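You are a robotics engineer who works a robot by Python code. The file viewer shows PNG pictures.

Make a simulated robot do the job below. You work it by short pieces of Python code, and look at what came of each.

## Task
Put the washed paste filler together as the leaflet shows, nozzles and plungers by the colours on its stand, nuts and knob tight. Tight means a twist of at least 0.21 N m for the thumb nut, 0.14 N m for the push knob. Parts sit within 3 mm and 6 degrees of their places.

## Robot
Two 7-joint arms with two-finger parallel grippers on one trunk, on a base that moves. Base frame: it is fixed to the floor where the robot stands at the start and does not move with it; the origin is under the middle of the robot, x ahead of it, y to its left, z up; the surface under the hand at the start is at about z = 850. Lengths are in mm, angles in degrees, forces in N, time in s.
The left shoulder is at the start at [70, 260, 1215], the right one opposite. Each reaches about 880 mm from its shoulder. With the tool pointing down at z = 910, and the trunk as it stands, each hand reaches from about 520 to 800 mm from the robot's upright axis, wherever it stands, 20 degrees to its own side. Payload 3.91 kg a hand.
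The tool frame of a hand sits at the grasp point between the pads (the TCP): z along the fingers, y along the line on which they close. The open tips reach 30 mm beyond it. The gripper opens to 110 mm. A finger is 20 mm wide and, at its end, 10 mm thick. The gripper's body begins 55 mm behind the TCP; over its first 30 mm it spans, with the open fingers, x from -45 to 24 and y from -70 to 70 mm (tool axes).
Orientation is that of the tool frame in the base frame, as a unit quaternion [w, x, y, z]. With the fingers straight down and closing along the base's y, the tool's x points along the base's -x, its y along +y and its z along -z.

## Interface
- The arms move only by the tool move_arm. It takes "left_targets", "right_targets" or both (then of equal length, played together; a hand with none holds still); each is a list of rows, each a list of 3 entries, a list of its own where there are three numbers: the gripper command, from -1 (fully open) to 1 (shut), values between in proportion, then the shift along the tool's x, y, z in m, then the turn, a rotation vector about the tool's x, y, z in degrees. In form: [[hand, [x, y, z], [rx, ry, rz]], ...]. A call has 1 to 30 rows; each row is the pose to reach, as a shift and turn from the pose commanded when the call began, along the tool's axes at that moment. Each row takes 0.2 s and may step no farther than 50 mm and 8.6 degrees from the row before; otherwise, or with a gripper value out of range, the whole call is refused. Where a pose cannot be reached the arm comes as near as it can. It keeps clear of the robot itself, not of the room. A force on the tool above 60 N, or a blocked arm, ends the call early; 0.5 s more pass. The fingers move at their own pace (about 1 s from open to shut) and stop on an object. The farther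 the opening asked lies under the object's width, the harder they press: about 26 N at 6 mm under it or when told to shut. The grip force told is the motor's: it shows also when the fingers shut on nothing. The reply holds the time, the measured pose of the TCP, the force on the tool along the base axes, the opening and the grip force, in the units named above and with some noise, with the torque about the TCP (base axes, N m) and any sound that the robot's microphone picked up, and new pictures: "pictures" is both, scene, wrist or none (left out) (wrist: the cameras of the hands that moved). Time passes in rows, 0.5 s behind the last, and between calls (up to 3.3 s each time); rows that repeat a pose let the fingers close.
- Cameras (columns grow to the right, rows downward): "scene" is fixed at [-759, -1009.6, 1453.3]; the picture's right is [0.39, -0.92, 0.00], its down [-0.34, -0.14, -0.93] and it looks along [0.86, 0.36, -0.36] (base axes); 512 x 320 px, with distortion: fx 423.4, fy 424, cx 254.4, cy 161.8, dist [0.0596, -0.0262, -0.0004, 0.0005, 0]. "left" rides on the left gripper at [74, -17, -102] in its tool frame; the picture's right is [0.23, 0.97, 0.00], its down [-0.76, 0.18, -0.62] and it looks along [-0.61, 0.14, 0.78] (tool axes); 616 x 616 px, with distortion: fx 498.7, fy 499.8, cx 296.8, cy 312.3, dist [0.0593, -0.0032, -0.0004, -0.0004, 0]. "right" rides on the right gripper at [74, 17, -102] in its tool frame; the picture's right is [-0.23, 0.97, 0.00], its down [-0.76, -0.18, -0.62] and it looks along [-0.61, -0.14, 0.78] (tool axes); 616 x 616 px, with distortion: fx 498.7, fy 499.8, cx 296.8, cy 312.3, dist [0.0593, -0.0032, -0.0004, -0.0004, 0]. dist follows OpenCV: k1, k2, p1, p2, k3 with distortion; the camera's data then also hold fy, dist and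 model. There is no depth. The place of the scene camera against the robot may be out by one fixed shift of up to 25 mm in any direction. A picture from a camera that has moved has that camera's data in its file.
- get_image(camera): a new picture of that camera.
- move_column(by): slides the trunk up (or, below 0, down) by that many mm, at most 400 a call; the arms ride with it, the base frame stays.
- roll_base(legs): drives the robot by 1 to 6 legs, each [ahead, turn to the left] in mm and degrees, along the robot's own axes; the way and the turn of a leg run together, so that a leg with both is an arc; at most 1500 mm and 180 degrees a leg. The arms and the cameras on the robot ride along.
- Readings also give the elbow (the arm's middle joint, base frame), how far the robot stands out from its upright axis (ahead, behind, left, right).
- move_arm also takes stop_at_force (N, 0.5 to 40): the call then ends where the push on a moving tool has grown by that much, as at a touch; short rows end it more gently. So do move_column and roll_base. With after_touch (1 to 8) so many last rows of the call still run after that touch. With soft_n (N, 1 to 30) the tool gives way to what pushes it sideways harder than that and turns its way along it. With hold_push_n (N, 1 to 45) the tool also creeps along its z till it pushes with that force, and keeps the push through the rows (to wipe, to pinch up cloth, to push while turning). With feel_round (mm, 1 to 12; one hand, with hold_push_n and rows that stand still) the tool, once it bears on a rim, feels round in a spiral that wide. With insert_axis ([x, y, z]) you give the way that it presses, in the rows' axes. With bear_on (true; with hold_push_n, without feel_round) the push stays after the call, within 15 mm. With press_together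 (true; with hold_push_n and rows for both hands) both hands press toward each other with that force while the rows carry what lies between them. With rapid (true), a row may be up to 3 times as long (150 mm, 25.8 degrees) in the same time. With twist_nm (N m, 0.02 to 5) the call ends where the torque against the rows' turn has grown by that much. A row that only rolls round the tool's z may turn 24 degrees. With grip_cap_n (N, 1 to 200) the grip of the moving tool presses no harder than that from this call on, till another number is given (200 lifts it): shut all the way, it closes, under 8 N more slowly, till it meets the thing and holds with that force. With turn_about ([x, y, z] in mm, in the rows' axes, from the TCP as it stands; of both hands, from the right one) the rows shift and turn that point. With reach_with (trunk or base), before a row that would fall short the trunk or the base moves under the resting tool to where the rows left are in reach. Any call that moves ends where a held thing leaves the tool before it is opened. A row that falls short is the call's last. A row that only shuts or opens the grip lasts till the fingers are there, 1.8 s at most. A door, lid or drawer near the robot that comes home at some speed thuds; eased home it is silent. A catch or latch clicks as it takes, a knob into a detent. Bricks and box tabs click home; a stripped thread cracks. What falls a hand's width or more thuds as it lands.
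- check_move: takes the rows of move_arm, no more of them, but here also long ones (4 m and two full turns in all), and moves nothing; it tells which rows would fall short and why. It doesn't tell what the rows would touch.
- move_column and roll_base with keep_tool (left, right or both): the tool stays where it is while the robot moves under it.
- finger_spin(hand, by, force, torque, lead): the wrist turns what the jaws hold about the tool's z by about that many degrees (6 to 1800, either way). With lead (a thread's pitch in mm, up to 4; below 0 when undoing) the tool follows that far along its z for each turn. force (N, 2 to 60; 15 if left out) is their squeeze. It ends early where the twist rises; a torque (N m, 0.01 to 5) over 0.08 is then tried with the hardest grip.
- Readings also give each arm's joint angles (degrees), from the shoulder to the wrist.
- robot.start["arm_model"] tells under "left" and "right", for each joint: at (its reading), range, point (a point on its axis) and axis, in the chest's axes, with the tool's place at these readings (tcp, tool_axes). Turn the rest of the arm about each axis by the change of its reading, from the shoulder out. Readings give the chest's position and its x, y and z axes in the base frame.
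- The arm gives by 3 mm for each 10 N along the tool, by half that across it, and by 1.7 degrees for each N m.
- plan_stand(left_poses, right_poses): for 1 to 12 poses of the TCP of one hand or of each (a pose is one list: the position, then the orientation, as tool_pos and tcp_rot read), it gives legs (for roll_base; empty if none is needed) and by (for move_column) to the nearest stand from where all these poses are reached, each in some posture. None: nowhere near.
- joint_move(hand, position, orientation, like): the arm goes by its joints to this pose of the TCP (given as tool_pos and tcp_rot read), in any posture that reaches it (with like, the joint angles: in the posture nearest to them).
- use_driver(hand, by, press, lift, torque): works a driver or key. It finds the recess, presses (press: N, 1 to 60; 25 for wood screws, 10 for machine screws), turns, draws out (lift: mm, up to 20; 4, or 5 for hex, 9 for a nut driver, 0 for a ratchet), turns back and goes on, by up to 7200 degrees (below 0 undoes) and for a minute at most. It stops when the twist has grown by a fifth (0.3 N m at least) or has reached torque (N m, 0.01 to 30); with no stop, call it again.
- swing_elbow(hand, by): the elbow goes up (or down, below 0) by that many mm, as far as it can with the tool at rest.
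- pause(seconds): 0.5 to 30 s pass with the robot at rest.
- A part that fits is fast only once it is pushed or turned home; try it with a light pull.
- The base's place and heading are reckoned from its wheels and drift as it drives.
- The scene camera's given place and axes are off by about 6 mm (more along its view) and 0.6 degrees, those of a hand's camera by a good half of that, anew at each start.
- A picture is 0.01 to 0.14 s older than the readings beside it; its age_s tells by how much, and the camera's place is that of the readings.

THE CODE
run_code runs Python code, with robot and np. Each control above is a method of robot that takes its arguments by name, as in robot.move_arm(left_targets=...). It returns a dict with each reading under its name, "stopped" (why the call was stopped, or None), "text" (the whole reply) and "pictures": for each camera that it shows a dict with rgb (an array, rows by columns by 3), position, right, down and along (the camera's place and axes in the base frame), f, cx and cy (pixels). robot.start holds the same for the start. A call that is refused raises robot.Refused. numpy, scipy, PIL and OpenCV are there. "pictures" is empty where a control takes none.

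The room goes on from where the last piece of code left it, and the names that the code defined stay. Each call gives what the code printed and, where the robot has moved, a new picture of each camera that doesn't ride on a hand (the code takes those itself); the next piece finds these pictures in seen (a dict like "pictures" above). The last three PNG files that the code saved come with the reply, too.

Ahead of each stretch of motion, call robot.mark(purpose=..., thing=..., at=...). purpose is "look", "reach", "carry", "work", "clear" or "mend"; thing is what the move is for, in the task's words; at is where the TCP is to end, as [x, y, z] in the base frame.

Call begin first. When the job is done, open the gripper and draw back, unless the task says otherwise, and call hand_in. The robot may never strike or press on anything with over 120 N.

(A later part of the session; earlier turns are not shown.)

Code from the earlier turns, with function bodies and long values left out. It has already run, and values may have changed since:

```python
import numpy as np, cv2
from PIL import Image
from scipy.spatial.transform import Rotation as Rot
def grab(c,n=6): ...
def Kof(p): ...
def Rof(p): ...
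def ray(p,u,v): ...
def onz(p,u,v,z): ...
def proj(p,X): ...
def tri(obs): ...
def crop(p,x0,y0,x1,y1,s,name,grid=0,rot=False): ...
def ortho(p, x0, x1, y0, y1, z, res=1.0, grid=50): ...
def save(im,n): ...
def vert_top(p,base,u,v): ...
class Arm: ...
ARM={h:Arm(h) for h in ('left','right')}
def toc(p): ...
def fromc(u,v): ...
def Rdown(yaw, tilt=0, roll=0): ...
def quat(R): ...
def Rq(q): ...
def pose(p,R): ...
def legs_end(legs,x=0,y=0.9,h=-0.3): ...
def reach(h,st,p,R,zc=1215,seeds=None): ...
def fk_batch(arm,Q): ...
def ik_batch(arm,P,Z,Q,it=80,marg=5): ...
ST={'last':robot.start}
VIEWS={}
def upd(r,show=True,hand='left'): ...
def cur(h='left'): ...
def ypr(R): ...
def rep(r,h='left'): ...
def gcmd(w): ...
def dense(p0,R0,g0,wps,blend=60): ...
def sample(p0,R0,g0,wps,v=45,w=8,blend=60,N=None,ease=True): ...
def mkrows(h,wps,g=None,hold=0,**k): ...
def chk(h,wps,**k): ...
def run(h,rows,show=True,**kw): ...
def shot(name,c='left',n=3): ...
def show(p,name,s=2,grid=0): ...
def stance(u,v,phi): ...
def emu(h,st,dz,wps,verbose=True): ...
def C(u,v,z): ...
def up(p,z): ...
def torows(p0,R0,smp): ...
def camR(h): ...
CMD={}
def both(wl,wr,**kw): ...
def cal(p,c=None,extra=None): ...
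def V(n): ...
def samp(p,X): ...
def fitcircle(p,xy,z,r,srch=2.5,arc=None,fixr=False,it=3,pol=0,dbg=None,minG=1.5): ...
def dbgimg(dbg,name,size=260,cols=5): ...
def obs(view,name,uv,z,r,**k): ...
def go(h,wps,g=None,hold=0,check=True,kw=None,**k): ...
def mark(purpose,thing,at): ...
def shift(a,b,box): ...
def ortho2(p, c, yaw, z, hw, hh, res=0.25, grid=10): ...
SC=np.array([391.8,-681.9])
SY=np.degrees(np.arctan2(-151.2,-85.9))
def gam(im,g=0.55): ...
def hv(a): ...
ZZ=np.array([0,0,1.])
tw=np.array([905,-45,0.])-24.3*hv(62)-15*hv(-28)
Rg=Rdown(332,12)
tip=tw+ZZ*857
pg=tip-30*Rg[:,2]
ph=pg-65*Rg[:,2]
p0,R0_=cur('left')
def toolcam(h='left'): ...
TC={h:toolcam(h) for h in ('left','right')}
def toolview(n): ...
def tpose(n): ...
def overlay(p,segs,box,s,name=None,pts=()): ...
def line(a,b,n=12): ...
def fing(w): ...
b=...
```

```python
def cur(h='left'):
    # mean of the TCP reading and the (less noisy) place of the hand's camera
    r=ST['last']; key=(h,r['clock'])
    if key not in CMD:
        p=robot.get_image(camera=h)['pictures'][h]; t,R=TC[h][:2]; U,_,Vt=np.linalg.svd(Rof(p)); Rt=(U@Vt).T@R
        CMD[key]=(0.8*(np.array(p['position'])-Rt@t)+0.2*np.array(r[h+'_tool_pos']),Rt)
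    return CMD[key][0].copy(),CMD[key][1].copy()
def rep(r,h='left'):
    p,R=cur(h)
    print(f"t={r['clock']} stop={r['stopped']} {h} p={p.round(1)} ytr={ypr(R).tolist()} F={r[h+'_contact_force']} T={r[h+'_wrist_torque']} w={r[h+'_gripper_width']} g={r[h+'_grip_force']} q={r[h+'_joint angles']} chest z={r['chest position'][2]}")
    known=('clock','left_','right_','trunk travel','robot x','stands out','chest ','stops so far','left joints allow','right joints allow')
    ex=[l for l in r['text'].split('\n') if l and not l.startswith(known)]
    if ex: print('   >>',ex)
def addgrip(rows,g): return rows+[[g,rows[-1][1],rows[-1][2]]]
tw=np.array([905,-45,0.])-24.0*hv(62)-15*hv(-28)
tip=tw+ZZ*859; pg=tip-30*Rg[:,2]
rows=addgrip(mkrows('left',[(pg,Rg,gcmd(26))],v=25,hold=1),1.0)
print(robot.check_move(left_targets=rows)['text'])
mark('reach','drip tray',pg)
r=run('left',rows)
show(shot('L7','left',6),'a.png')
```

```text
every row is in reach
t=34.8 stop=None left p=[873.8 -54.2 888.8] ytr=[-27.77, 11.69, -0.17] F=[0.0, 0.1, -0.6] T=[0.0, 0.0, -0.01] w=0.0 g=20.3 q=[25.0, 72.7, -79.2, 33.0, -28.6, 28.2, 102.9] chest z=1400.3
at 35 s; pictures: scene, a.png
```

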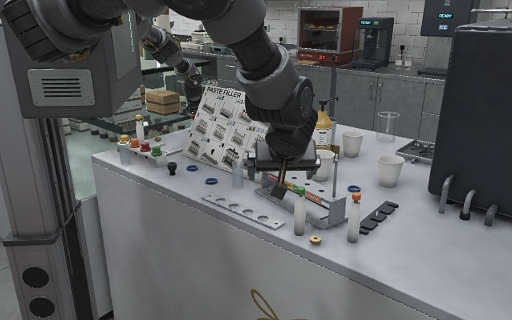

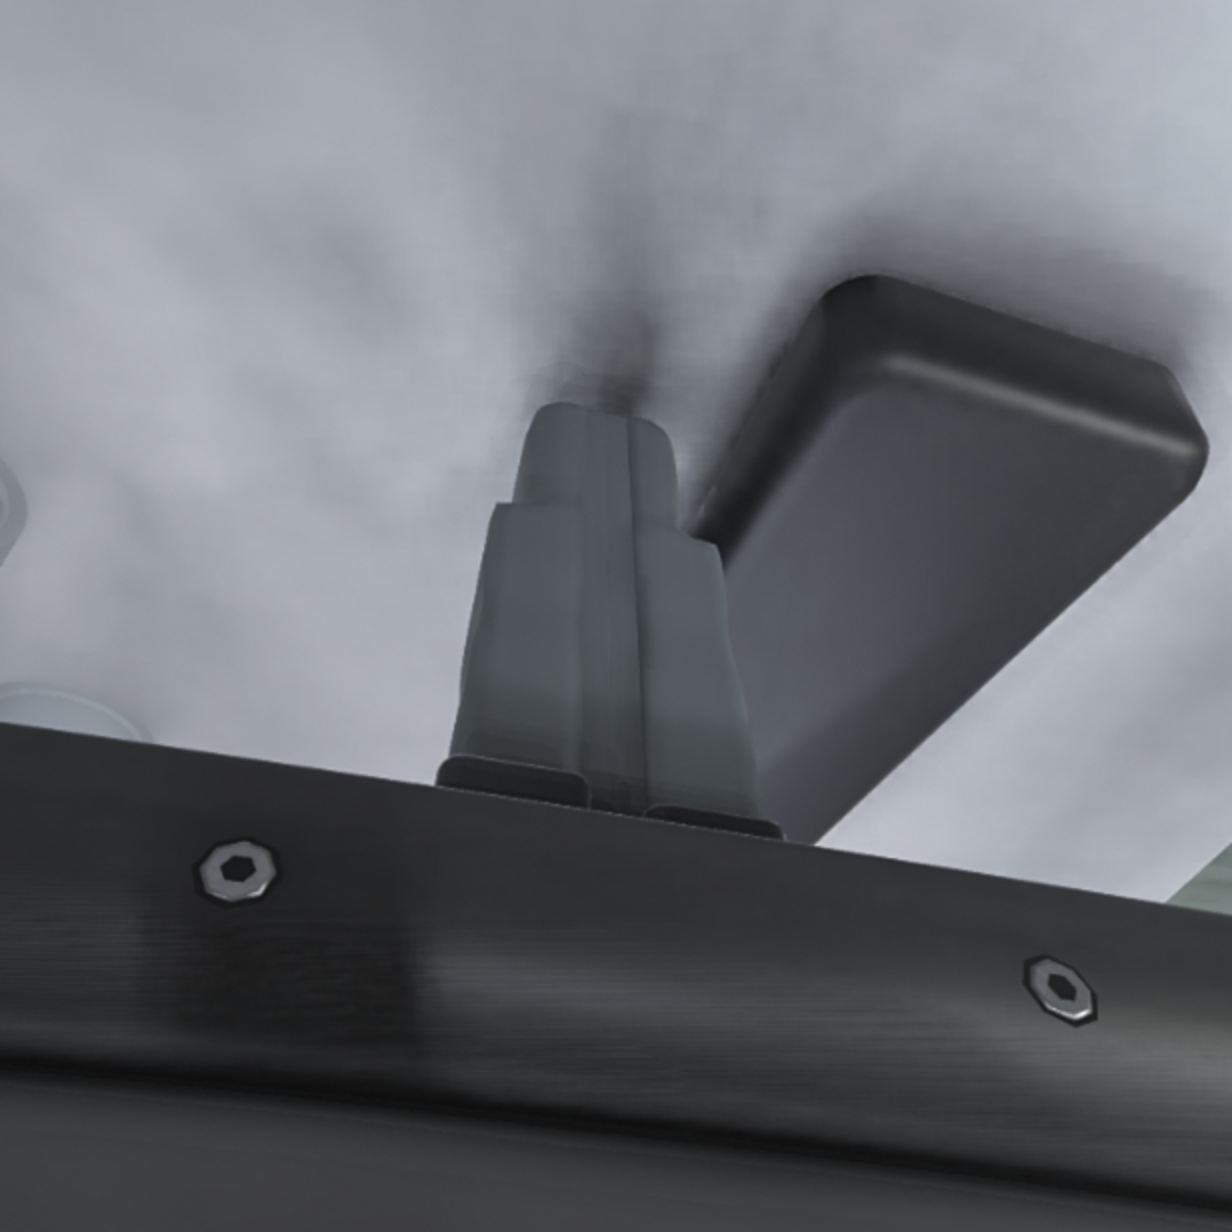

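```python
print(r['text'])
r2=robot.pause(seconds=0.5); upd(r2); print(r2['text'])
show(shot('L8','left',6),'a.png')
S8=shot('S8','scene',10); crop(S8,130,80,230,180,10,'b.png',grid=10)
save(gam(ortho(V('L8'),800,1150,-200,150,866,0.35)),'c.png')
```

```text
clock: 34.8
left_tool_pos: [873.8, -55.7, 888.1]
left_tcp_rot: [0.099, 0.24, 0.965, -0.025]
left_contact_force: [0.0, 0.1, -0.6]
left_mean force: [-0.33, 0.0, 3.59]
left_wrist_torque: [0.0, 0.0, -0.01]
left_gripper_width: 0.0
left_grip_force: 20.3
left_joint angles: [25.0, 72.7, -79.2, 33.0, -28.6, 28.2, 102.9]
left_elbow: [615.9, -64.2, 1277.4]
right_tool_pos: [25.3, -751.8, 1113.9]
right_tcp_rot: [0.381, -0.207, 0.897, 0.088]
right_contact_force: [0.4, -0.6, -0.2]
right_mean force: [-0.01, -0.01, 0.05]
right_wrist_torque: [0.04, -0.01, 0.0]
right_gripper_width: 109.9
right_grip_force: 0.1
right_joint angles: [-66.7, 135.7, 24.1, 112.2, 2.7, 21.1, 67.0]
right_elbow: [-293.1, -764.8, 1485.7]
left joints allow a turn about the tool's z of: [320.0, -90.0]
trunk travel left (down, up): [-910.0, 30.0]
robot x, y, heading: [10.5, -229.6, -62.3]
stands out: [541.0, 284.0, 901.0, 599.0]
chest position: [8.4, -229.4, 1400.3]
chest axes: [[0.4641, -0.8858, -0.0001], [0.8858, 0.4641, 0.0002], [-0.0002, -0.0001, 1.0]]
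stops so far: 1
t=35.3 stop=None left p=[873.7 -54.3 888.5] ytr=[-27.78, 11.66, -0.2] F=[0.3, 0.5, 0.2] T=[-0.03, -0.02, 0.01] w=0.0 g=19.9 q=[25.0, 72.7, -79.2, 33.0, -28.6, 28.2, 102.9] chest z=1400.3
clock: 35.3
left_tool_pos: [873.7, -55.8, 887.8]
left_tcp_rot: [0.098, 0.24, 0.965, -0.026]
left_contact_force: [0.3, 0.5, 0.2]
left_mean force: [0.14, -0.46, 0.06]
left_wrist_torque: [-0.03, -0.02, 0.01]
left_gripper_width: 0.0
left_grip_force: 19.9
left_joint angles: [25.0, 72.7, -79.2, 33.0, -28.6, 28.2, 102.9]
left_elbow: [615.9, -64.2, 1277.4]
right_tool_pos: [25.5, -751.7, 1113.9]
right_tcp_rot: [0.381, -0.207, 0.897, 0.088]
right_contact_force: [0.3, 0.3, 0.3]
right_mean force: [-0.19, 0.02, -0.05]
right_wrist_torque: [0.02, 0.03, 0.0]
right_gripper_width: 109.9
right_grip_force: 0.1
right_joint angles: [-66.7, 135.7, 24.1, 112.2, 2.7, 21.1, 67.0]
right_elbow: [-293.6, -768.9, 1484.8]
trunk travel left (down, up): [-910.0, 30.0]
robot x, y, heading: [10.5, -229.6, -62.3]
stands out: [541.0, 284.0, 901.0, 599.0]
chest position: [8.6, -229.3, 1400.3]
chest axes: [[0.4641, -0.8858, -0.0001], [0.8858, 0.4641, 0.0001], [0.0, -0.0001, 1.0]]
stops so far: 1
at 35 s; pictures: scene, a.png, b.png, c.png
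```

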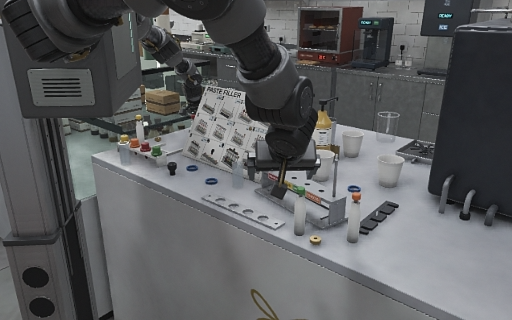

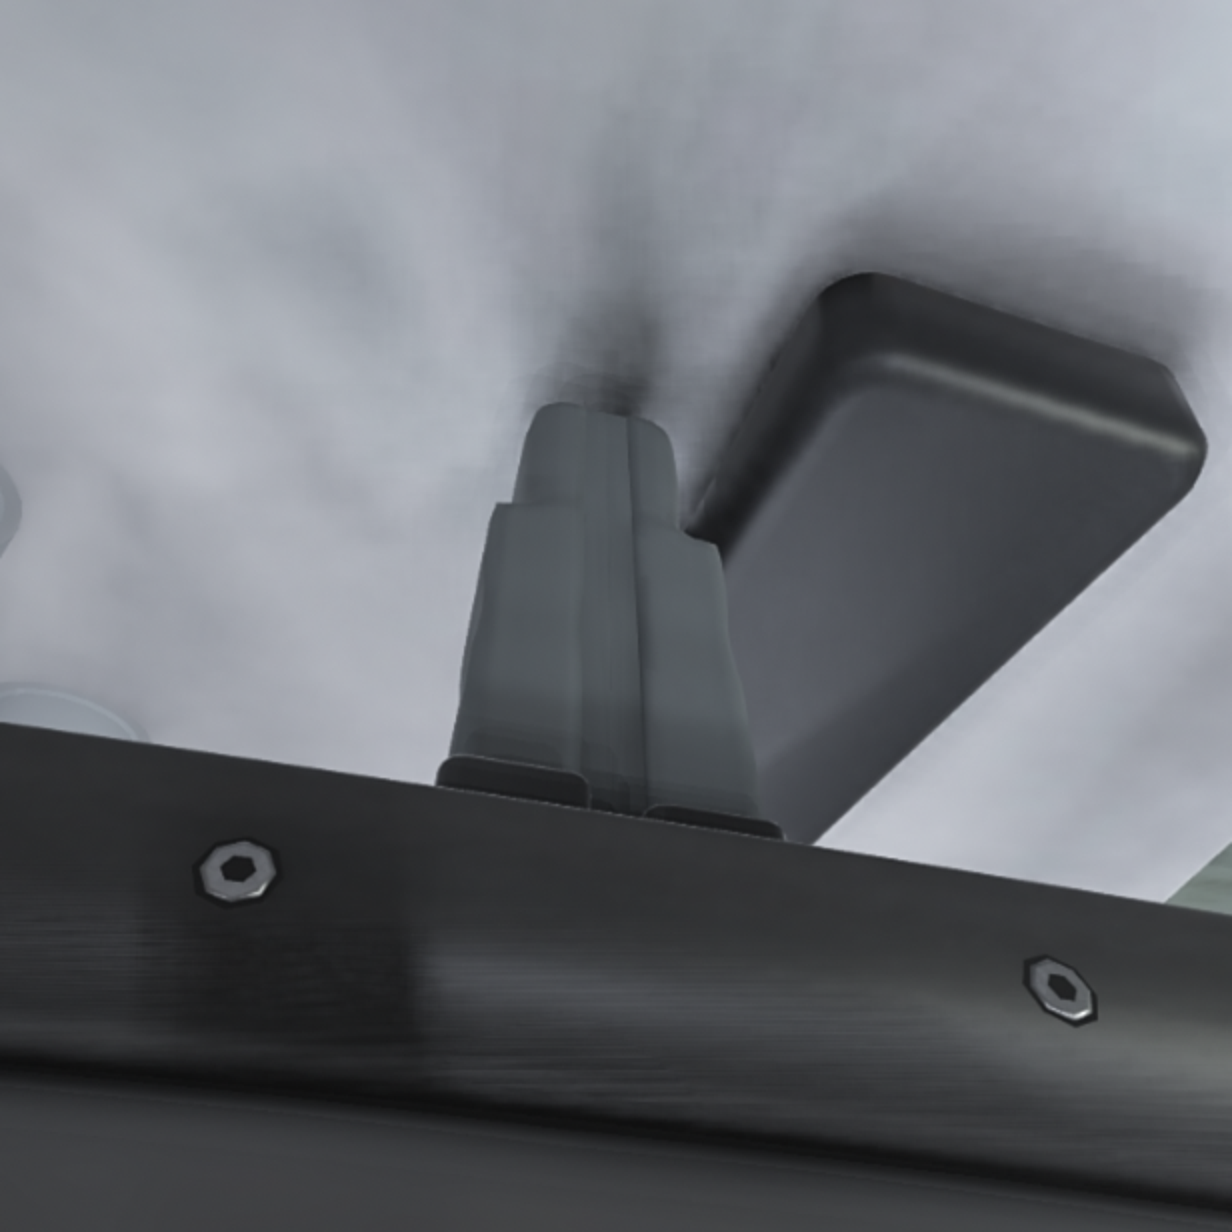

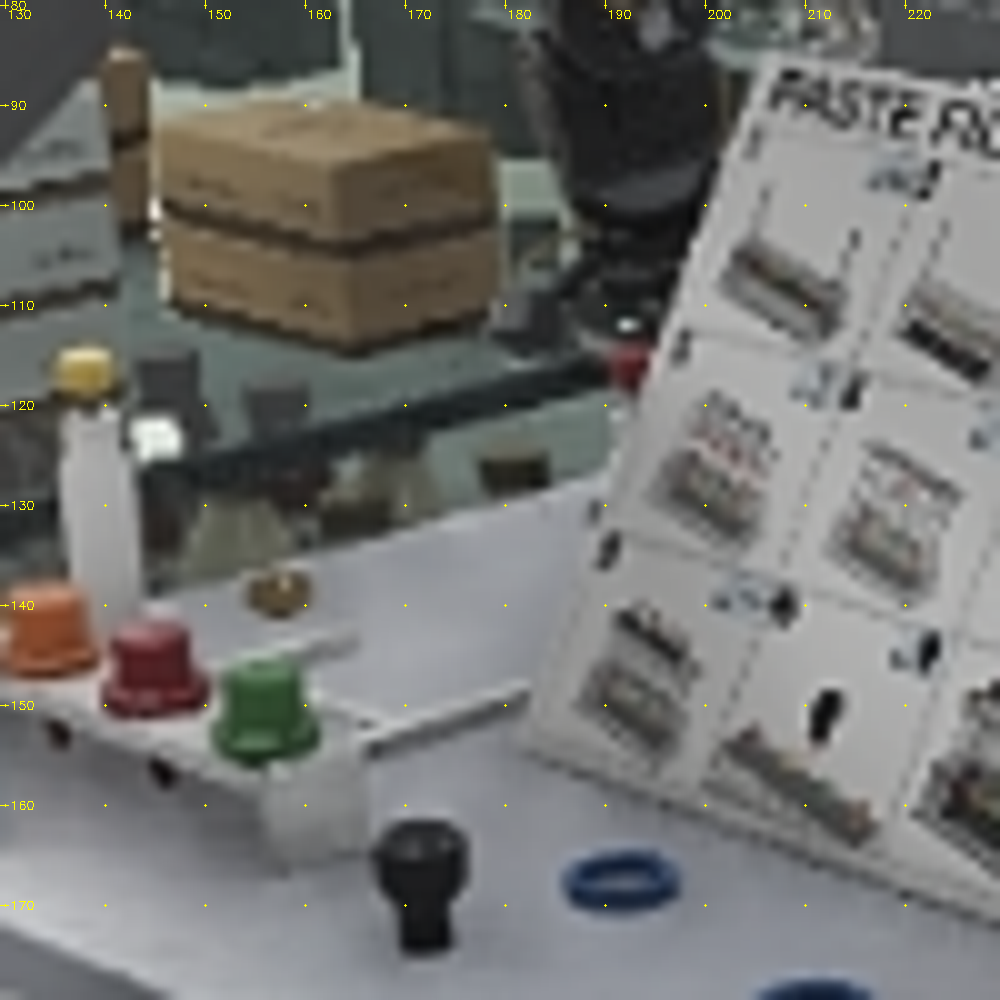

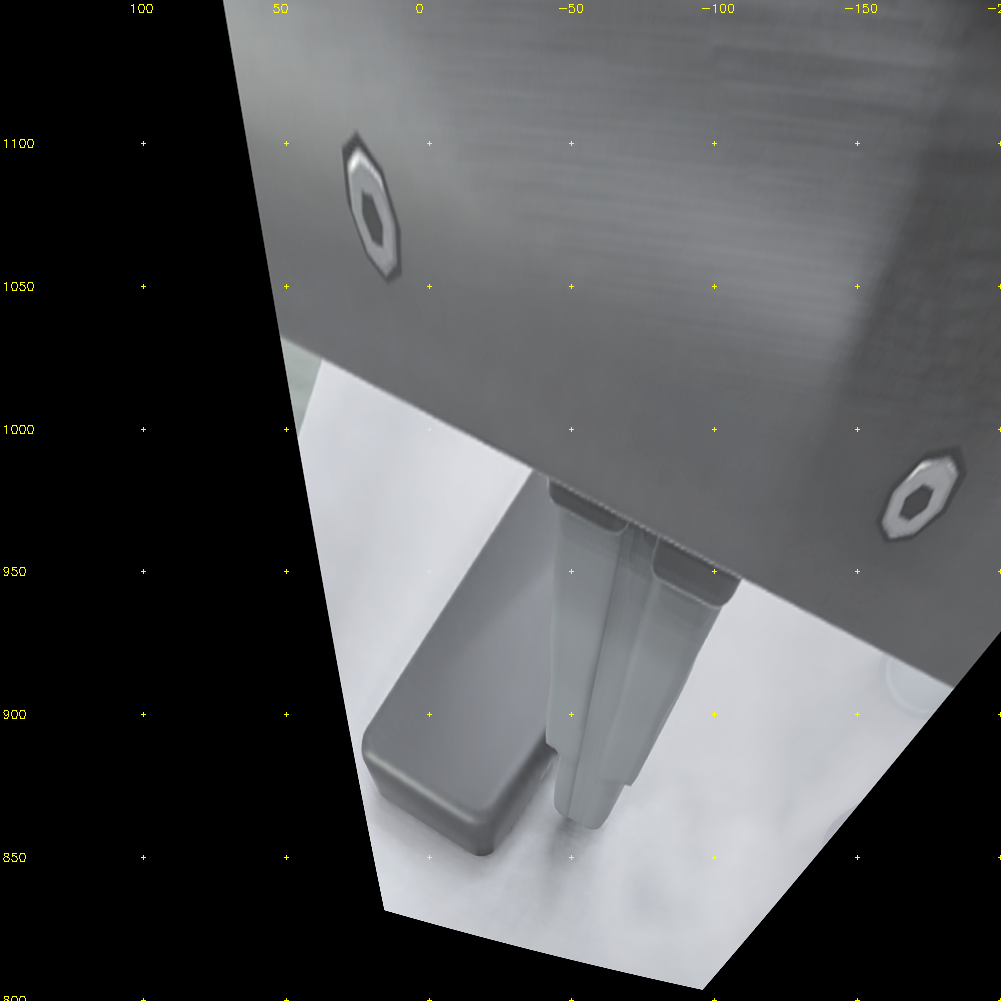

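```python
L8=V('L8')
tn=np.array([877,-2,0.]); ta=-32.0
Rg=Rdown(360+ta,25); tip=tn+55*hv(ta)+ZZ*861; pg=tip-30*Rg[:,2]; ph=pg-60*Rg[:,2]
p0,R0_=cur('left')
print(pg,ph,robot.check_move(left_targets=torows(p0,R0_,[(p0+ZZ*45,R0_,0),(ph,Rg,0),(pg,Rg,0)]))['text'])
mark('mend','drip tray',pg)
r=go('left',[(p0+np.array([-8,0,45]),R0_,gcmd(10),25),(ph,Rg,gcmd(84))],v=25,hold=2)
show(shot('L9','left',6),'a.png')
save(gam(ortho2(V('L9'),(tn+114*hv(ta))[:2],ta,868,140,55,0.2)),'b.png')
```

```text
[912.89062692 -24.42695278 888.18923361] [891.38659018 -10.98973928 942.56770083] left hand would fall short: row 3 (row 3: the arm is stretched; short by 5.0 mm and 0.0 degrees; the last pose is in reach with the trunk moved by -150.0 mm; with reach_with the robot looks for a place from which the rows are in reach)
t=37.8 stop=None left p=[892.3 -12.9 943.6] ytr=[-32.34, 25.0, 0.24] F=[0.7, 0.5, 1.4] T=[0.0, -0.02, -0.02] w=83.7 g=0.0 q=[1.2, 84.7, -74.2, 48.7, 5.6, 23.8, 119.6] chest z=1400.3
at 38 s; pictures: scene, a.png, b.png
```

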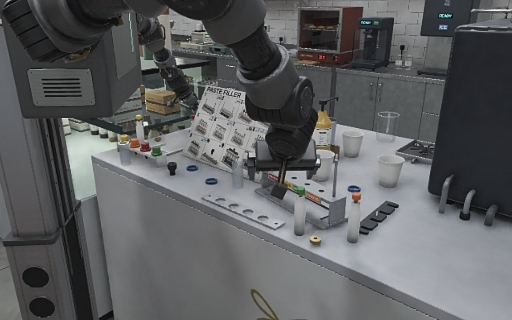

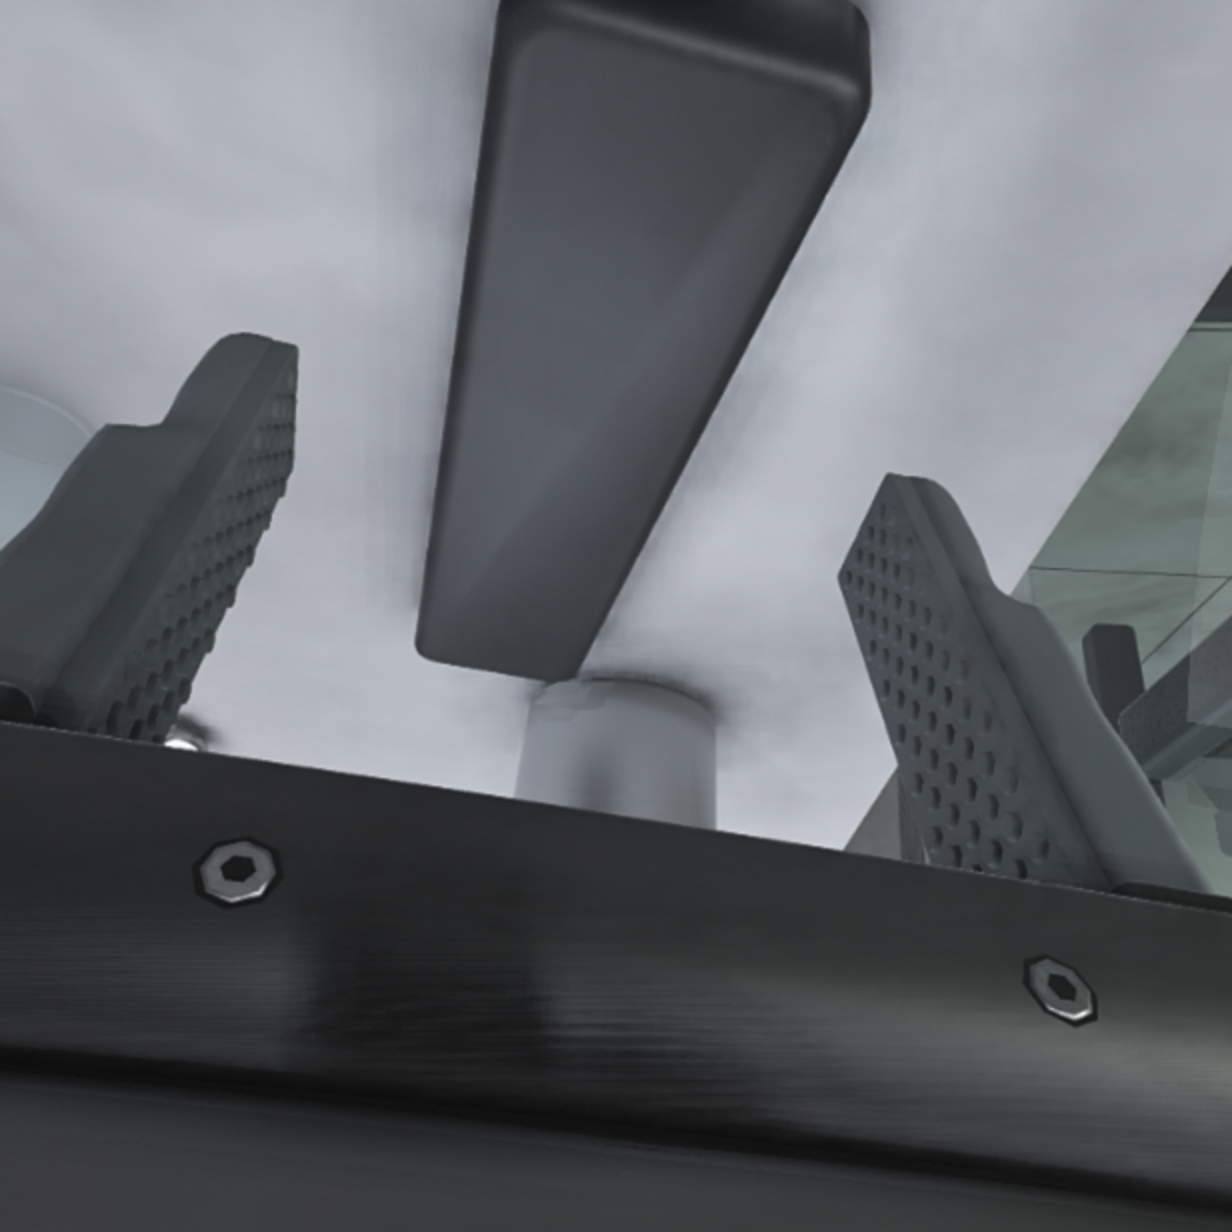

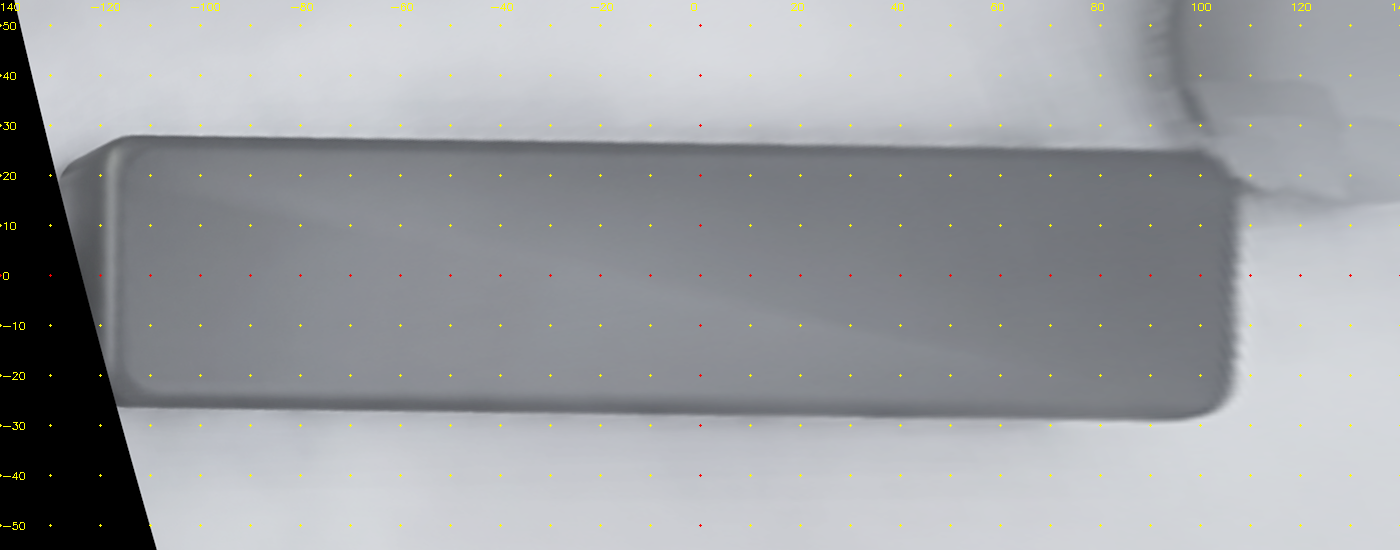

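```python
tc_=tn+114*hv(ta); tip=tc_-75*hv(ta)+0.3*hv(ta+90)+ZZ*860
Rg=Rdown(327.2,25); pg=tip-30*Rg[:,2]; print(pg)
mark('mend','drip tray',pg)
r=go('left',[(pg,Rg,gcmd(68))],v=20,hold=2,kw=dict(stop_at_force=4)); print(r['left_mean force'] if 'left_mean force' in r else None)
shot('L10','left',4)
if r['stopped'] is None:
    r=run('left',[[1.0,[0,0,0],[0,0,0]]]*3,grip_cap_n=7.5); print(r.get('left_mean force'))
show(shot('L11','left',4),'a.png')
```

```text
[899.57568762 -15.54436341 887.18923361]
t=41.0 stop=None left p=[900.6 -15.7 887.5] ytr=[-32.65, 25.4, -0.34] F=[0.2, -0.2, -0.4] T=[-0.02, 0.0, 0.02] w=68.0 g=0.1 q=[8.1, 69.2, -74.5, 22.9, 1.3, 35.1, 112.6] chest z=1400.3
[-0.11, -0.25, 0.05]
t=42.5 stop=None left p=[900.5 -15.9 887.8] ytr=[-32.63, 25.39, -0.39] F=[-0.1, 1.2, 1.6] T=[0.0, 0.04, 0.02] w=56.0 g=7.0 q=[8.2, 69.2, -74.5, 22.9, 1.2, 35.2, 112.5] chest z=1400.3
[0.03, 0.02, 0.37]
at 43 s; pictures: scene, a.png
```

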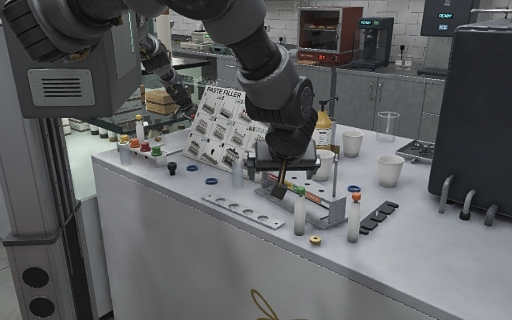

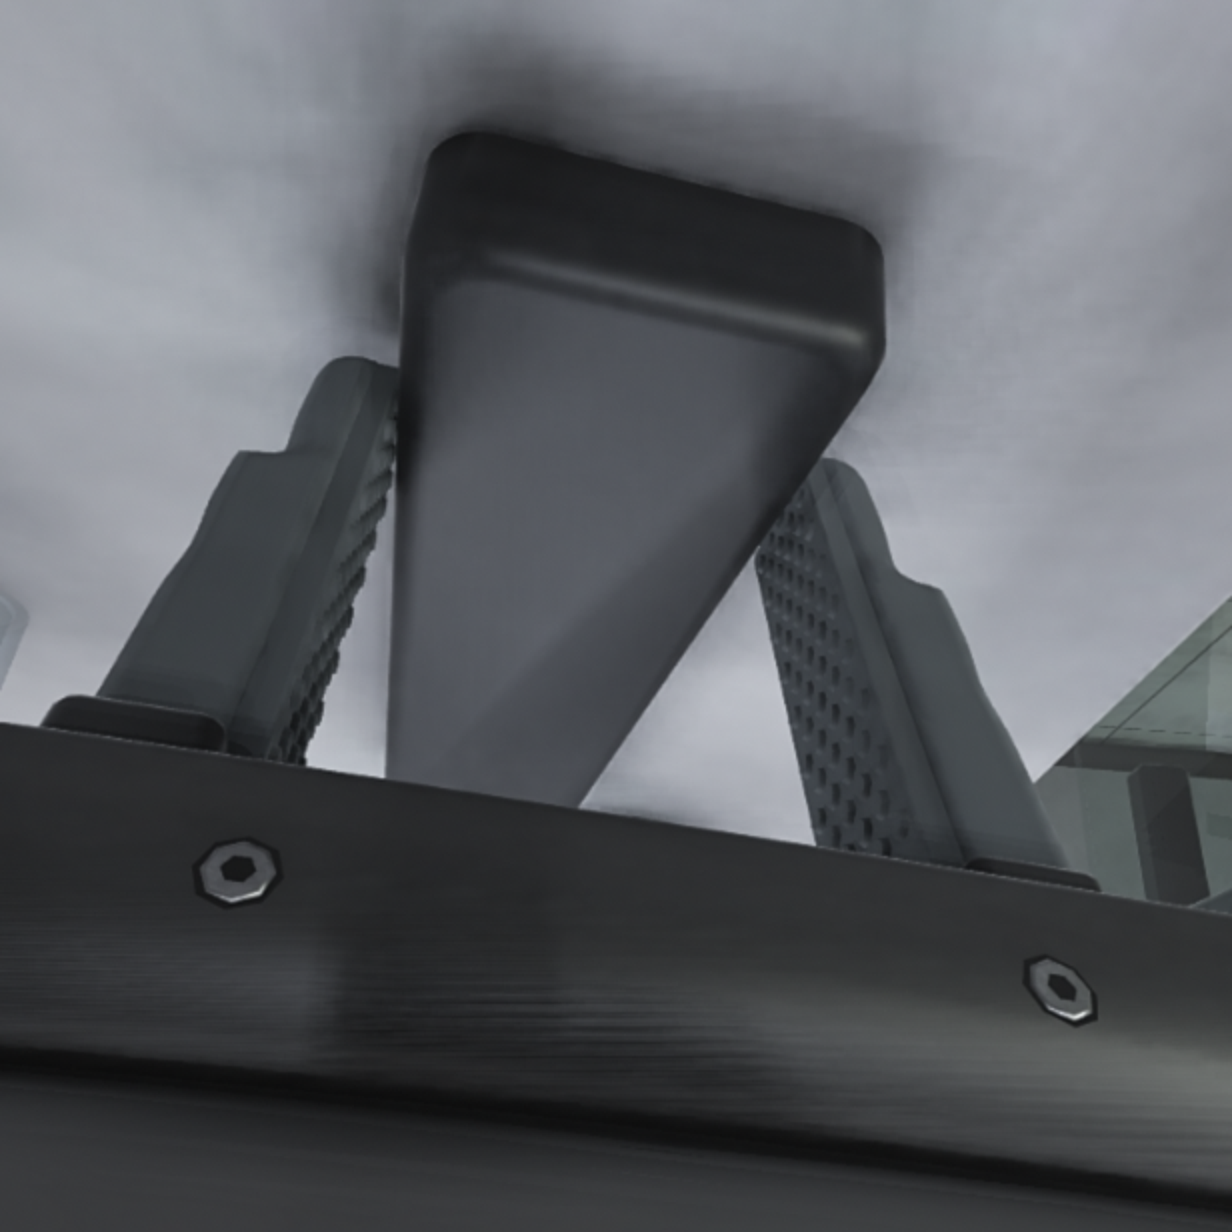

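```python
p0,R0_=cur('left')
mark('mend','drip tray',p0+np.array([-25,15,90]))
rows=[[1.0,[0,0,0],[0,0,0]]]+mkrows('left',[(p0+np.array([-3,2,25]),R0_),(p0+np.array([-25,15,90]),R0_)],v=22,hold=2)
r=run('left',rows,grip_cap_n=18); print(r.get('left_mean force'))
show(shot('L12','left',4),'a.png')
```

```text
t=44.5 stop=None left p=[874.2   1.2 977.1] ytr=[-32.69, 25.23, -0.3] F=[-0.1, -0.1, -1.0] T=[0.02, 0.05, -0.05] w=55.6 g=15.8 q=[-10.1, 92.1, -72.9, 58.6, 15.8, 20.2, 126.7] chest z=1400.3
[0.11, 0.09, -0.48]
at 45 s; pictures: scene, a.png
```

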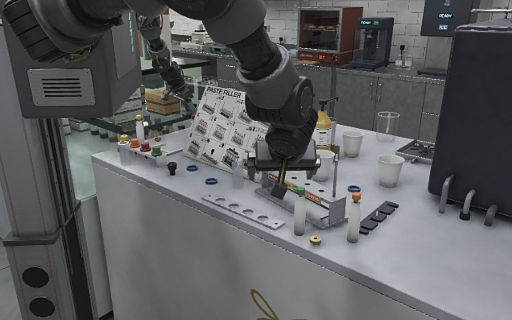

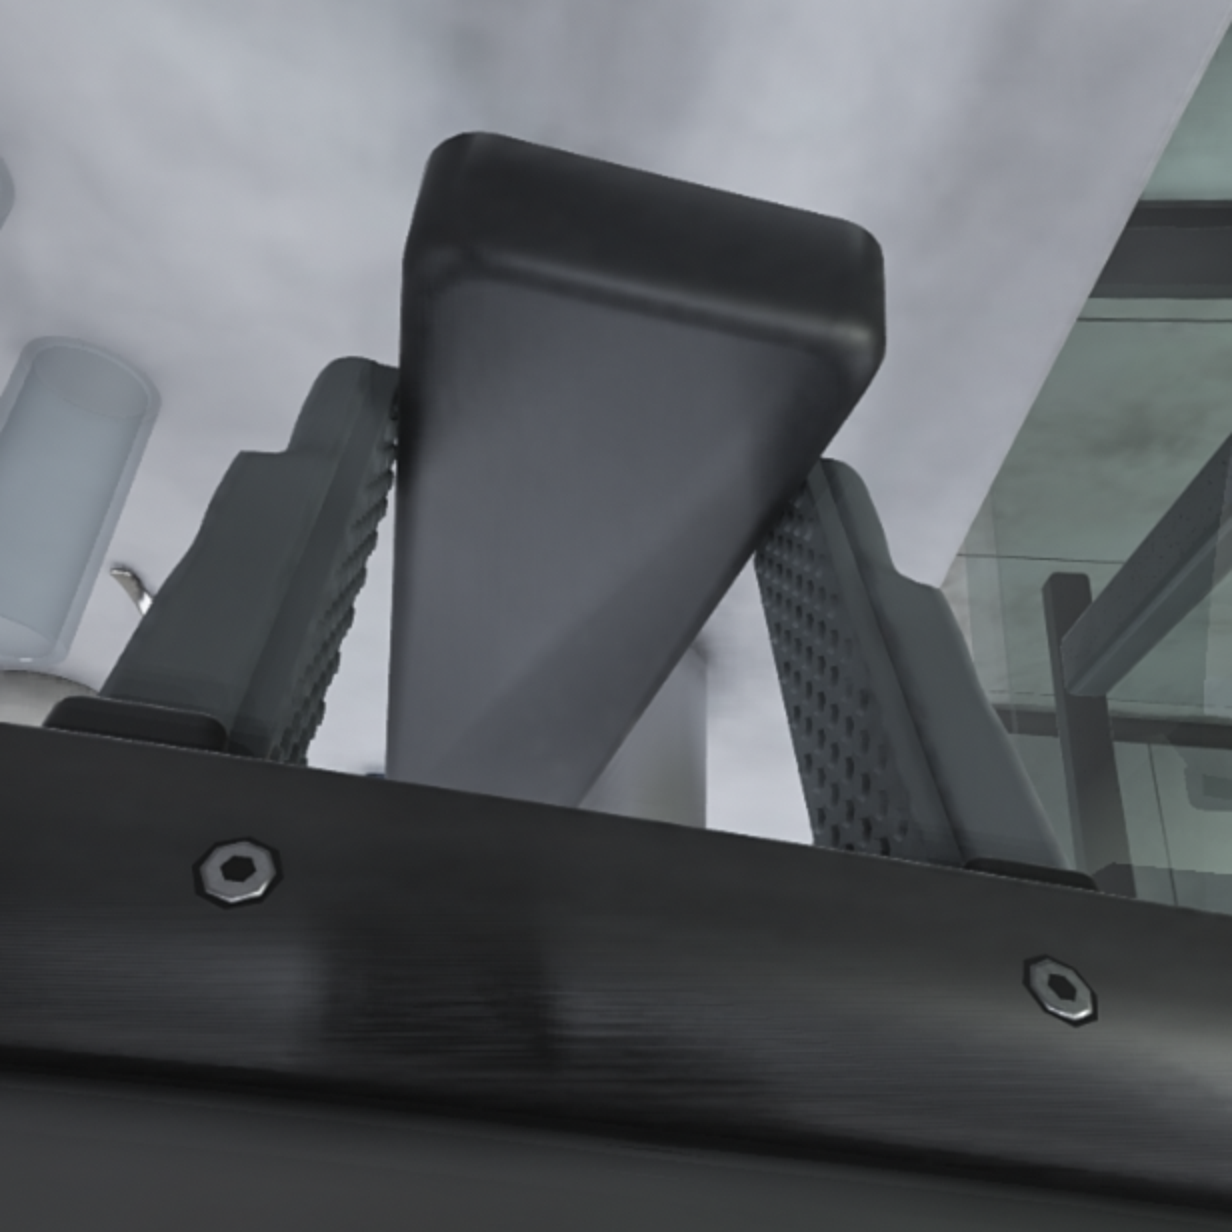

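```python
def chk2(h,poses):
    p0,R0=cur(h); return robot.check_move(**{h+'_targets':torows(p0,R0,[(np.array(p,float),R,0) for p,R in poses])})['text'][:200]
def Rz(a): return Rot.from_euler('z',a,degrees=True).as_matrix()
for Lp,h in [((406,-590),195),((400,-560),205),((380,-520),210),((360,-560),195),((380,-520),220)]:
    zt=1115; Lp=np.array([Lp[0],Lp[1],zt]); Pr=Lp+177*hv(h); Rr=Rdown(h-180,90)
    for sg in (1,-1):
        print(Lp,h,sg,'R:',chk2('right',[(Pr+70*hv(h),Rr),(Pr,Rr),(Pr,Rr@Rz(sg*90)),(Pr,Rr@Rz(sg*179)),(Pr+70*hv(h),Rr@Rz(sg*179))]))
    Rl=Rdown(h,25)
    print('   L:',chk2('left',[(C(235,330,1055),Rdown(335,25)),(C(210,160,1055),Rdown(310,25)),(C(60,205,1050),Rdown(255,25)),(C(-180,215,1070),Rdown(235,25)),(Lp-30*Rl[:,2],Rl),(Lp+69*hv(h)+ZZ*25,Rdown(h,0))]))
```

```text
[ 406 -590 1115] 195 1 R: right hand would fall short: row 1, 2, 3, 4, 5 (row 1: joint 1, 2 at its end (1 is at the shoulder); short by 144.0 mm and 38.0 degrees; another posture of the arm reaches the last pose; with reach_wi
[ 406 -590 1115] 195 -1 R: right hand would fall short: row 1, 2, 3, 4, 5 (row 1: joint 1, 2 at its end (1 is at the shoulder); short by 144.0 mm and 38.0 degrees; another posture of the arm reaches the last pose; with reach_wi
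   L: every row is in reach
[ 400 -560 1115] 205 1 R: right hand would fall short: row 1, 2, 3, 4, 5 (row 1: joint 1, 2 at its end (1 is at the shoulder); short by 147.0 mm and 38.0 degrees; another posture of the arm reaches the last pose; with reach_wi
[ 400 -560 1115] 205 -1 R: right hand would fall short: row 1, 2, 3, 4, 5 (row 1: joint 1, 2 at its end (1 is at the shoulder); short by 147.0 mm and 38.0 degrees; another posture of the arm reaches the last pose; with reach_wi
   L: every row is in reach
[ 380 -520 1115] 210 1 R: right hand would fall short: row 1, 2, 3, 4, 5 (row 1: joint 1, 2 at its end (1 is at the shoulder); short by 149.0 mm and 37.0 degrees; another posture of the arm reaches the last pose; with reach_wi
[ 380 -520 1115] 210 -1 R: right hand would fall short: row 1, 2, 3, 4, 5 (row 1: joint 1, 2 at its end (1 is at the shoulder); short by 149.0 mm and 37.0 degrees; another posture of the arm reaches the last pose; with reach_wi
   L: every row is in reach
[ 360 -560 1115] 195 1 R: right hand would fall short: row 1, 2, 3, 4, 5 (row 1: joint 1, 2 at its end (1 is at the shoulder); short by 131.0 mm and 37.0 degrees; another posture of the arm reaches the last pose; with reach_wi
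[ 360 -560 1115] 195 -1 R: right hand would fall short: row 1, 2, 3, 4, 5 (row 1: joint 1, 2 at its end (1 is at the shoulder); short by 131.0 mm and 37.0 degrees; another posture of the arm reaches the last pose; with reach_wi
   L: every row is in reach
[ 380 -520 1115] 220 1 R: right hand would fall short: row 1, 2, 3, 4, 5 (row 1: joint 1, 2 at its end (1 is at the shoulder); short by 156.0 mm and 40.0 degrees; another posture of the arm reaches the last pose; with reach_wi
[ 380 -520 1115] 220 -1 R: right hand would fall short: row 1, 2, 3, 4, 5 (row 1: joint 1, 2 at its end (1 is at the shoulder); short by 156.0 mm and 40.0 degrees; another posture of the arm reaches the last pose; with reach_wi
   L: every row is in reach
at 45 s; pictures: scene
```

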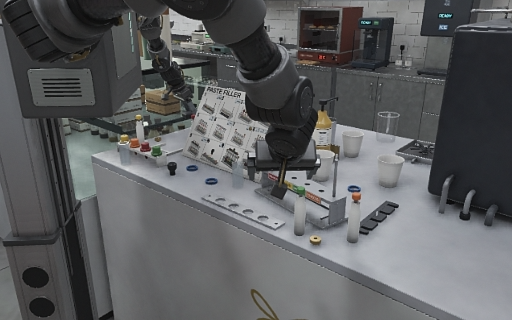

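```python
def chest():
    s=ST['last']; return np.array(s['chest position']),Rot.from_matrix(np.array(s['chest axes']).T).as_matrix()
def iks(h,p,R,n=24,ch=None,seed=0,marg=4):
    c,A=ch or chest(); arm=ARM[h]; rng=np.random.default_rng(seed); out=[]
    for i in range(n):
        q0=arm.lim[:,0]+rng.uniform(0.15,0.85,7)*(arm.lim[:,1]-arm.lim[:,0])
        q,e=arm.ik(A.T@(np.array(p,float)-c),A.T@R,q0,marg=marg)
        if e<1: out.append((float(np.min(np.minimum(q-arm.lim[:,0],arm.lim[:,1]-q))),q))
    return sorted(out,key=lambda a:-a[0])
def fkw(h,q,ch=None):
    c,A=ch or chest(); p,R,Ps,As=ARM[h].fk(q,True); return A@p+c,A@R,Ps@A.T+c,As@A.T
def jpath(h,q1,q0=None,n=9):
    q0=np.array(ST['last'][h+'_joint angles']) if q0 is None else np.array(q0)
    for f in np.linspace(0,1,n):
        p,R,Ps,As=fkw(h,q0+(np.array(q1)-q0)*f); print('   ',round(f,2),'tcp',p.round(),'wrist',Ps[5].round(),'elbow',Ps[3].round())
Lp=np.array([400,-575,1115.]);h=198; Pr=Lp+177*hv(h)
for Rr in (Rdown(h-180,90),Rdown(h-180,90)@Rz(180)):
    print('pose',Pr+70*hv(h))
    for m,q in iks('right',Pr+70*hv(h),Rr)[:10]: print(round(m),q.round())
```

```text
pose [ 165.08904048 -651.32719761 1115.        ]
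35 [ 17.  30. -29. 109. -45.  14.  37.]
35 [ 22.  36. -42. 109. -32.  16.  40.]
35 [ 22.  37. -42. 109. -32.  16.  40.]
34 [ 26.  39. -49. 110. -26.  17.  42.]
34 [  59.   45. -106.  110.   19.   18.   55.]
34 [ 48.  46. -88. 110.   5.  18.  51.]
10 [  76.   37. -137.  109.   45.   14.   63.]
5 [ 12.  10.   1. 105. -79.   5.  29.]
4 [ 12.   9.   1. 105. -80.   5.  28.]
pose [ 165.08904048 -651.32719761 1115.        ]
34 [  27.   40.  -51.  110.  -24.   17. -137.]
34 [  28.   40.  -53.  110.  -22.   17. -137.]
34 [  25.   39.  -49.  110.  -26.   17. -138.]
34 [  42.   45.  -79.  110.   -2.   18. -131.]
33 [  23.   37.  -44.  110.  -30.   17. -139.]
25 [  14.   23.  -17.  108.  -58.   11. -147.]
20 [  71.   40. -127.  109.   36.   16. -120.]
10 [  76.   37. -137.  109.   45.   14. -117.]
8 [  77.   36. -139.  109.   46.   14. -117.]
8 [  12.   12.   -2.  106.  -76.    6. -151.]
at 45 s; pictures: none, as the robot has not moved
```

```python
Rr=Rdown(h-180,90); Ppre=Pr+90*hv(h)
c,A=chest(); qr,e=ARM['right'].ik(A.T@(Ppre-c),A.T@Rr,[45,46,-83,110,0,18,50]); print(qr.round(),e); jpath('right',qr)
Rl=Rdown(h,25)
wc=[(C(235,340,1055),Rdown(332,25)),(C(215,170,1055),Rdown(310,25)),(C(60,200,1050),Rdown(255,25)),(C(-170,215,1085),Rdown(238,25)),(Lp-30*Rl[:,2],Rl)]
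p0,R0_=cur('left'); smp=sample(p0,R0_,1,wc,v=42,w=7.5,blend=90); print(len(smp))
for p,R,g in smp:
    y=ypr(R)[0]; t=p+30*R[:,2]; f=t+182*hv(y); print('tip',toc(t).round(),round(t[2]),'far',toc(f).round(),'yaw',round(y))
chk('left',wc,v=42,w=7.5,blend=90)
```

```text
[ 44.  48. -82. 111.   1.  20.  50.] 0.0018489360912360292
    0.0 tcp [  26. -752. 1114.] wrist [ -96. -812. 1246.] elbow [-290. -767. 1485.]
    0.12 tcp [ -64. -814. 1140.] wrist [-196. -833. 1276.] elbow [-371. -726. 1510.]
    0.25 tcp [-139. -837. 1150.] wrist [-279. -825. 1277.] elbow [-440. -678. 1499.]
    0.38 tcp [-179. -833. 1136.] wrist [-329. -801. 1248.] elbow [-489. -636. 1458.]
    0.5 tcp [-173. -816. 1108.] wrist [-335. -777. 1199.] elbow [-512. -611. 1394.]
    0.62 tcp [-122. -792. 1083.] wrist [-297. -759. 1148.] elbow [-505. -607. 1323.]
    0.75 tcp [ -38. -761. 1074.] wrist [-223. -747. 1113.] elbow [-469. -626. 1260.]
    0.88 tcp [  59. -718. 1088.] wrist [-130. -735. 1102.] elbow [-409. -662. 1218.]
    1.0 tcp [ 146. -658. 1115.] wrist [ -35. -716. 1115.] elbow [-332. -705. 1207.]
27
tip [259. 440.] 961 far [214. 616.] yaw -32
tip [251. 411.] 983 far [210. 588.] yaw -31
tip [241. 378.] 1005 far [202. 556.] yaw -30
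tip [233. 340.] 1019 far [189. 517.] yaw -32
tip [225. 300.] 1026 far [171. 474.] yaw -35
tip [219. 259.] 1028 far [150. 427.] yaw -40
tip [206. 224.] 1028 far [117. 382.] yaw -47
tip [189. 204.] 1027 far [ 80. 350.] yaw -55
tip [170. 195.] 1027 far [ 44. 325.] yaw -62
tip [150. 191.] 1026 far [  8. 304.] yaw -69
tip [129. 191.] 1025 far [-27. 285.] yaw -77
tip [107. 194.] 1025 far [-60. 267.] yaw -84
tip [ 81. 196.] 1025 far [-94. 248.] yaw -91
tip [ 50. 199.] 1026 far [-130.  228.] yaw -99
tip [ 11. 202.] 1030 far [-171.  208.] yaw -106
tip [-30. 204.] 1035 far [-212.  195.] yaw -111
tip [-70. 206.] 1041 far [-251.  187.] yaw -114
tip [-111.  208.] 1047 far [-291.  179.] yaw -117
tip [-151.  208.] 1054 far [-329.  168.] yaw -121
tip [-192.  206.] 1061 far [-365.  152.] yaw -125
tip [-231.  201.] 1070 far [-399.  131.] yaw -130
tip [-271.  195.] 1078 far [-430.  107.] yaw -136
tip [-309.  187.] 1087 far [-458.   83.] yaw -143
tip [-348.  180.] 1097 far [-485.   59.] yaw -149
tip [-387.  172.] 1106 far [-509.   37.] yaw -156
tip [-413.  167.] 1112 far [-525.   24.] yaw -160
tip [-426.  165.] 1115 far [-532.   17.] yaw -162
27 rows: every row is in reach
at 45 s; pictures: scene
```

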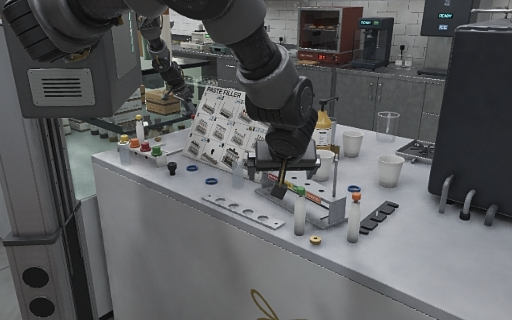

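```python
wc=[(C(245,320,1055),Rdown(335,25)),(C(240,110,1055),Rdown(320,25),None,50),(C(200,110,1055),Rdown(265,25),None,40),(C(0,205,1060),Rdown(246,25)),(C(-180,215,1100),Rdown(236,25)),(Lp-30*Rl[:,2],Rl)]
p0,R0_=cur('left'); smp=sample(p0,R0_,1,wc,v=46,w=8.2,blend=90); print(len(smp))
def leafdist(X):
    uv=toc(X); z=X[2]; # distance to the leaflet's face (u -340..84)
    a=np.array([238,850.]);b=np.array([370,1120.]);q=np.array([uv[1],z]);t=np.clip((q-a)@(b-a)/((b-a)@(b-a)),0,1)
    return np.hypot(np.linalg.norm(q-a-t*(b-a)),max(0,uv[0]-86,-342-uv[0]))
md=[]
for p,R,g in smp:
    y=ypr(R)[0]; t=p+30*R[:,2]
    md.append(min(leafdist(t+a*hv(y)+b*hv(y+90)+dz*ZZ) for a in np.arange(-45,183,12) for b in (-28,28) for dz in (-9,9)))
print(np.round(md))
if min(md)>25:
    mark('mend','drip tray',wc[-1][0])
    r=go('left',wc,v=46,w=8.2,blend=90)
    if r: show(shot('L13','left',4),'a.png'); show(shot('R13','right',4),'b.png')
```

```text
30
[178. 157. 141. 128. 114.  97.  75.  61.  60.  65.  61.  72.  89. 106.
 121. 119. 113. 106.  92.  83.  80.  81.  83.  88.  94. 102. 111. 124.
 142. 154.]
t=51.0 stop=None left p=[ 415.5 -573.  1140.5] ytr=[-161.77, 24.77, -0.23] F=[1.0, 0.4, -1.2] T=[0.02, -0.05, 0.0] w=55.6 g=15.7 q=[-62.8, 147.2, 38.2, 110.4, -26.0, 20.8, 67.4] chest z=1399.3
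at 51 s; pictures: scene, a.png, b.png
```

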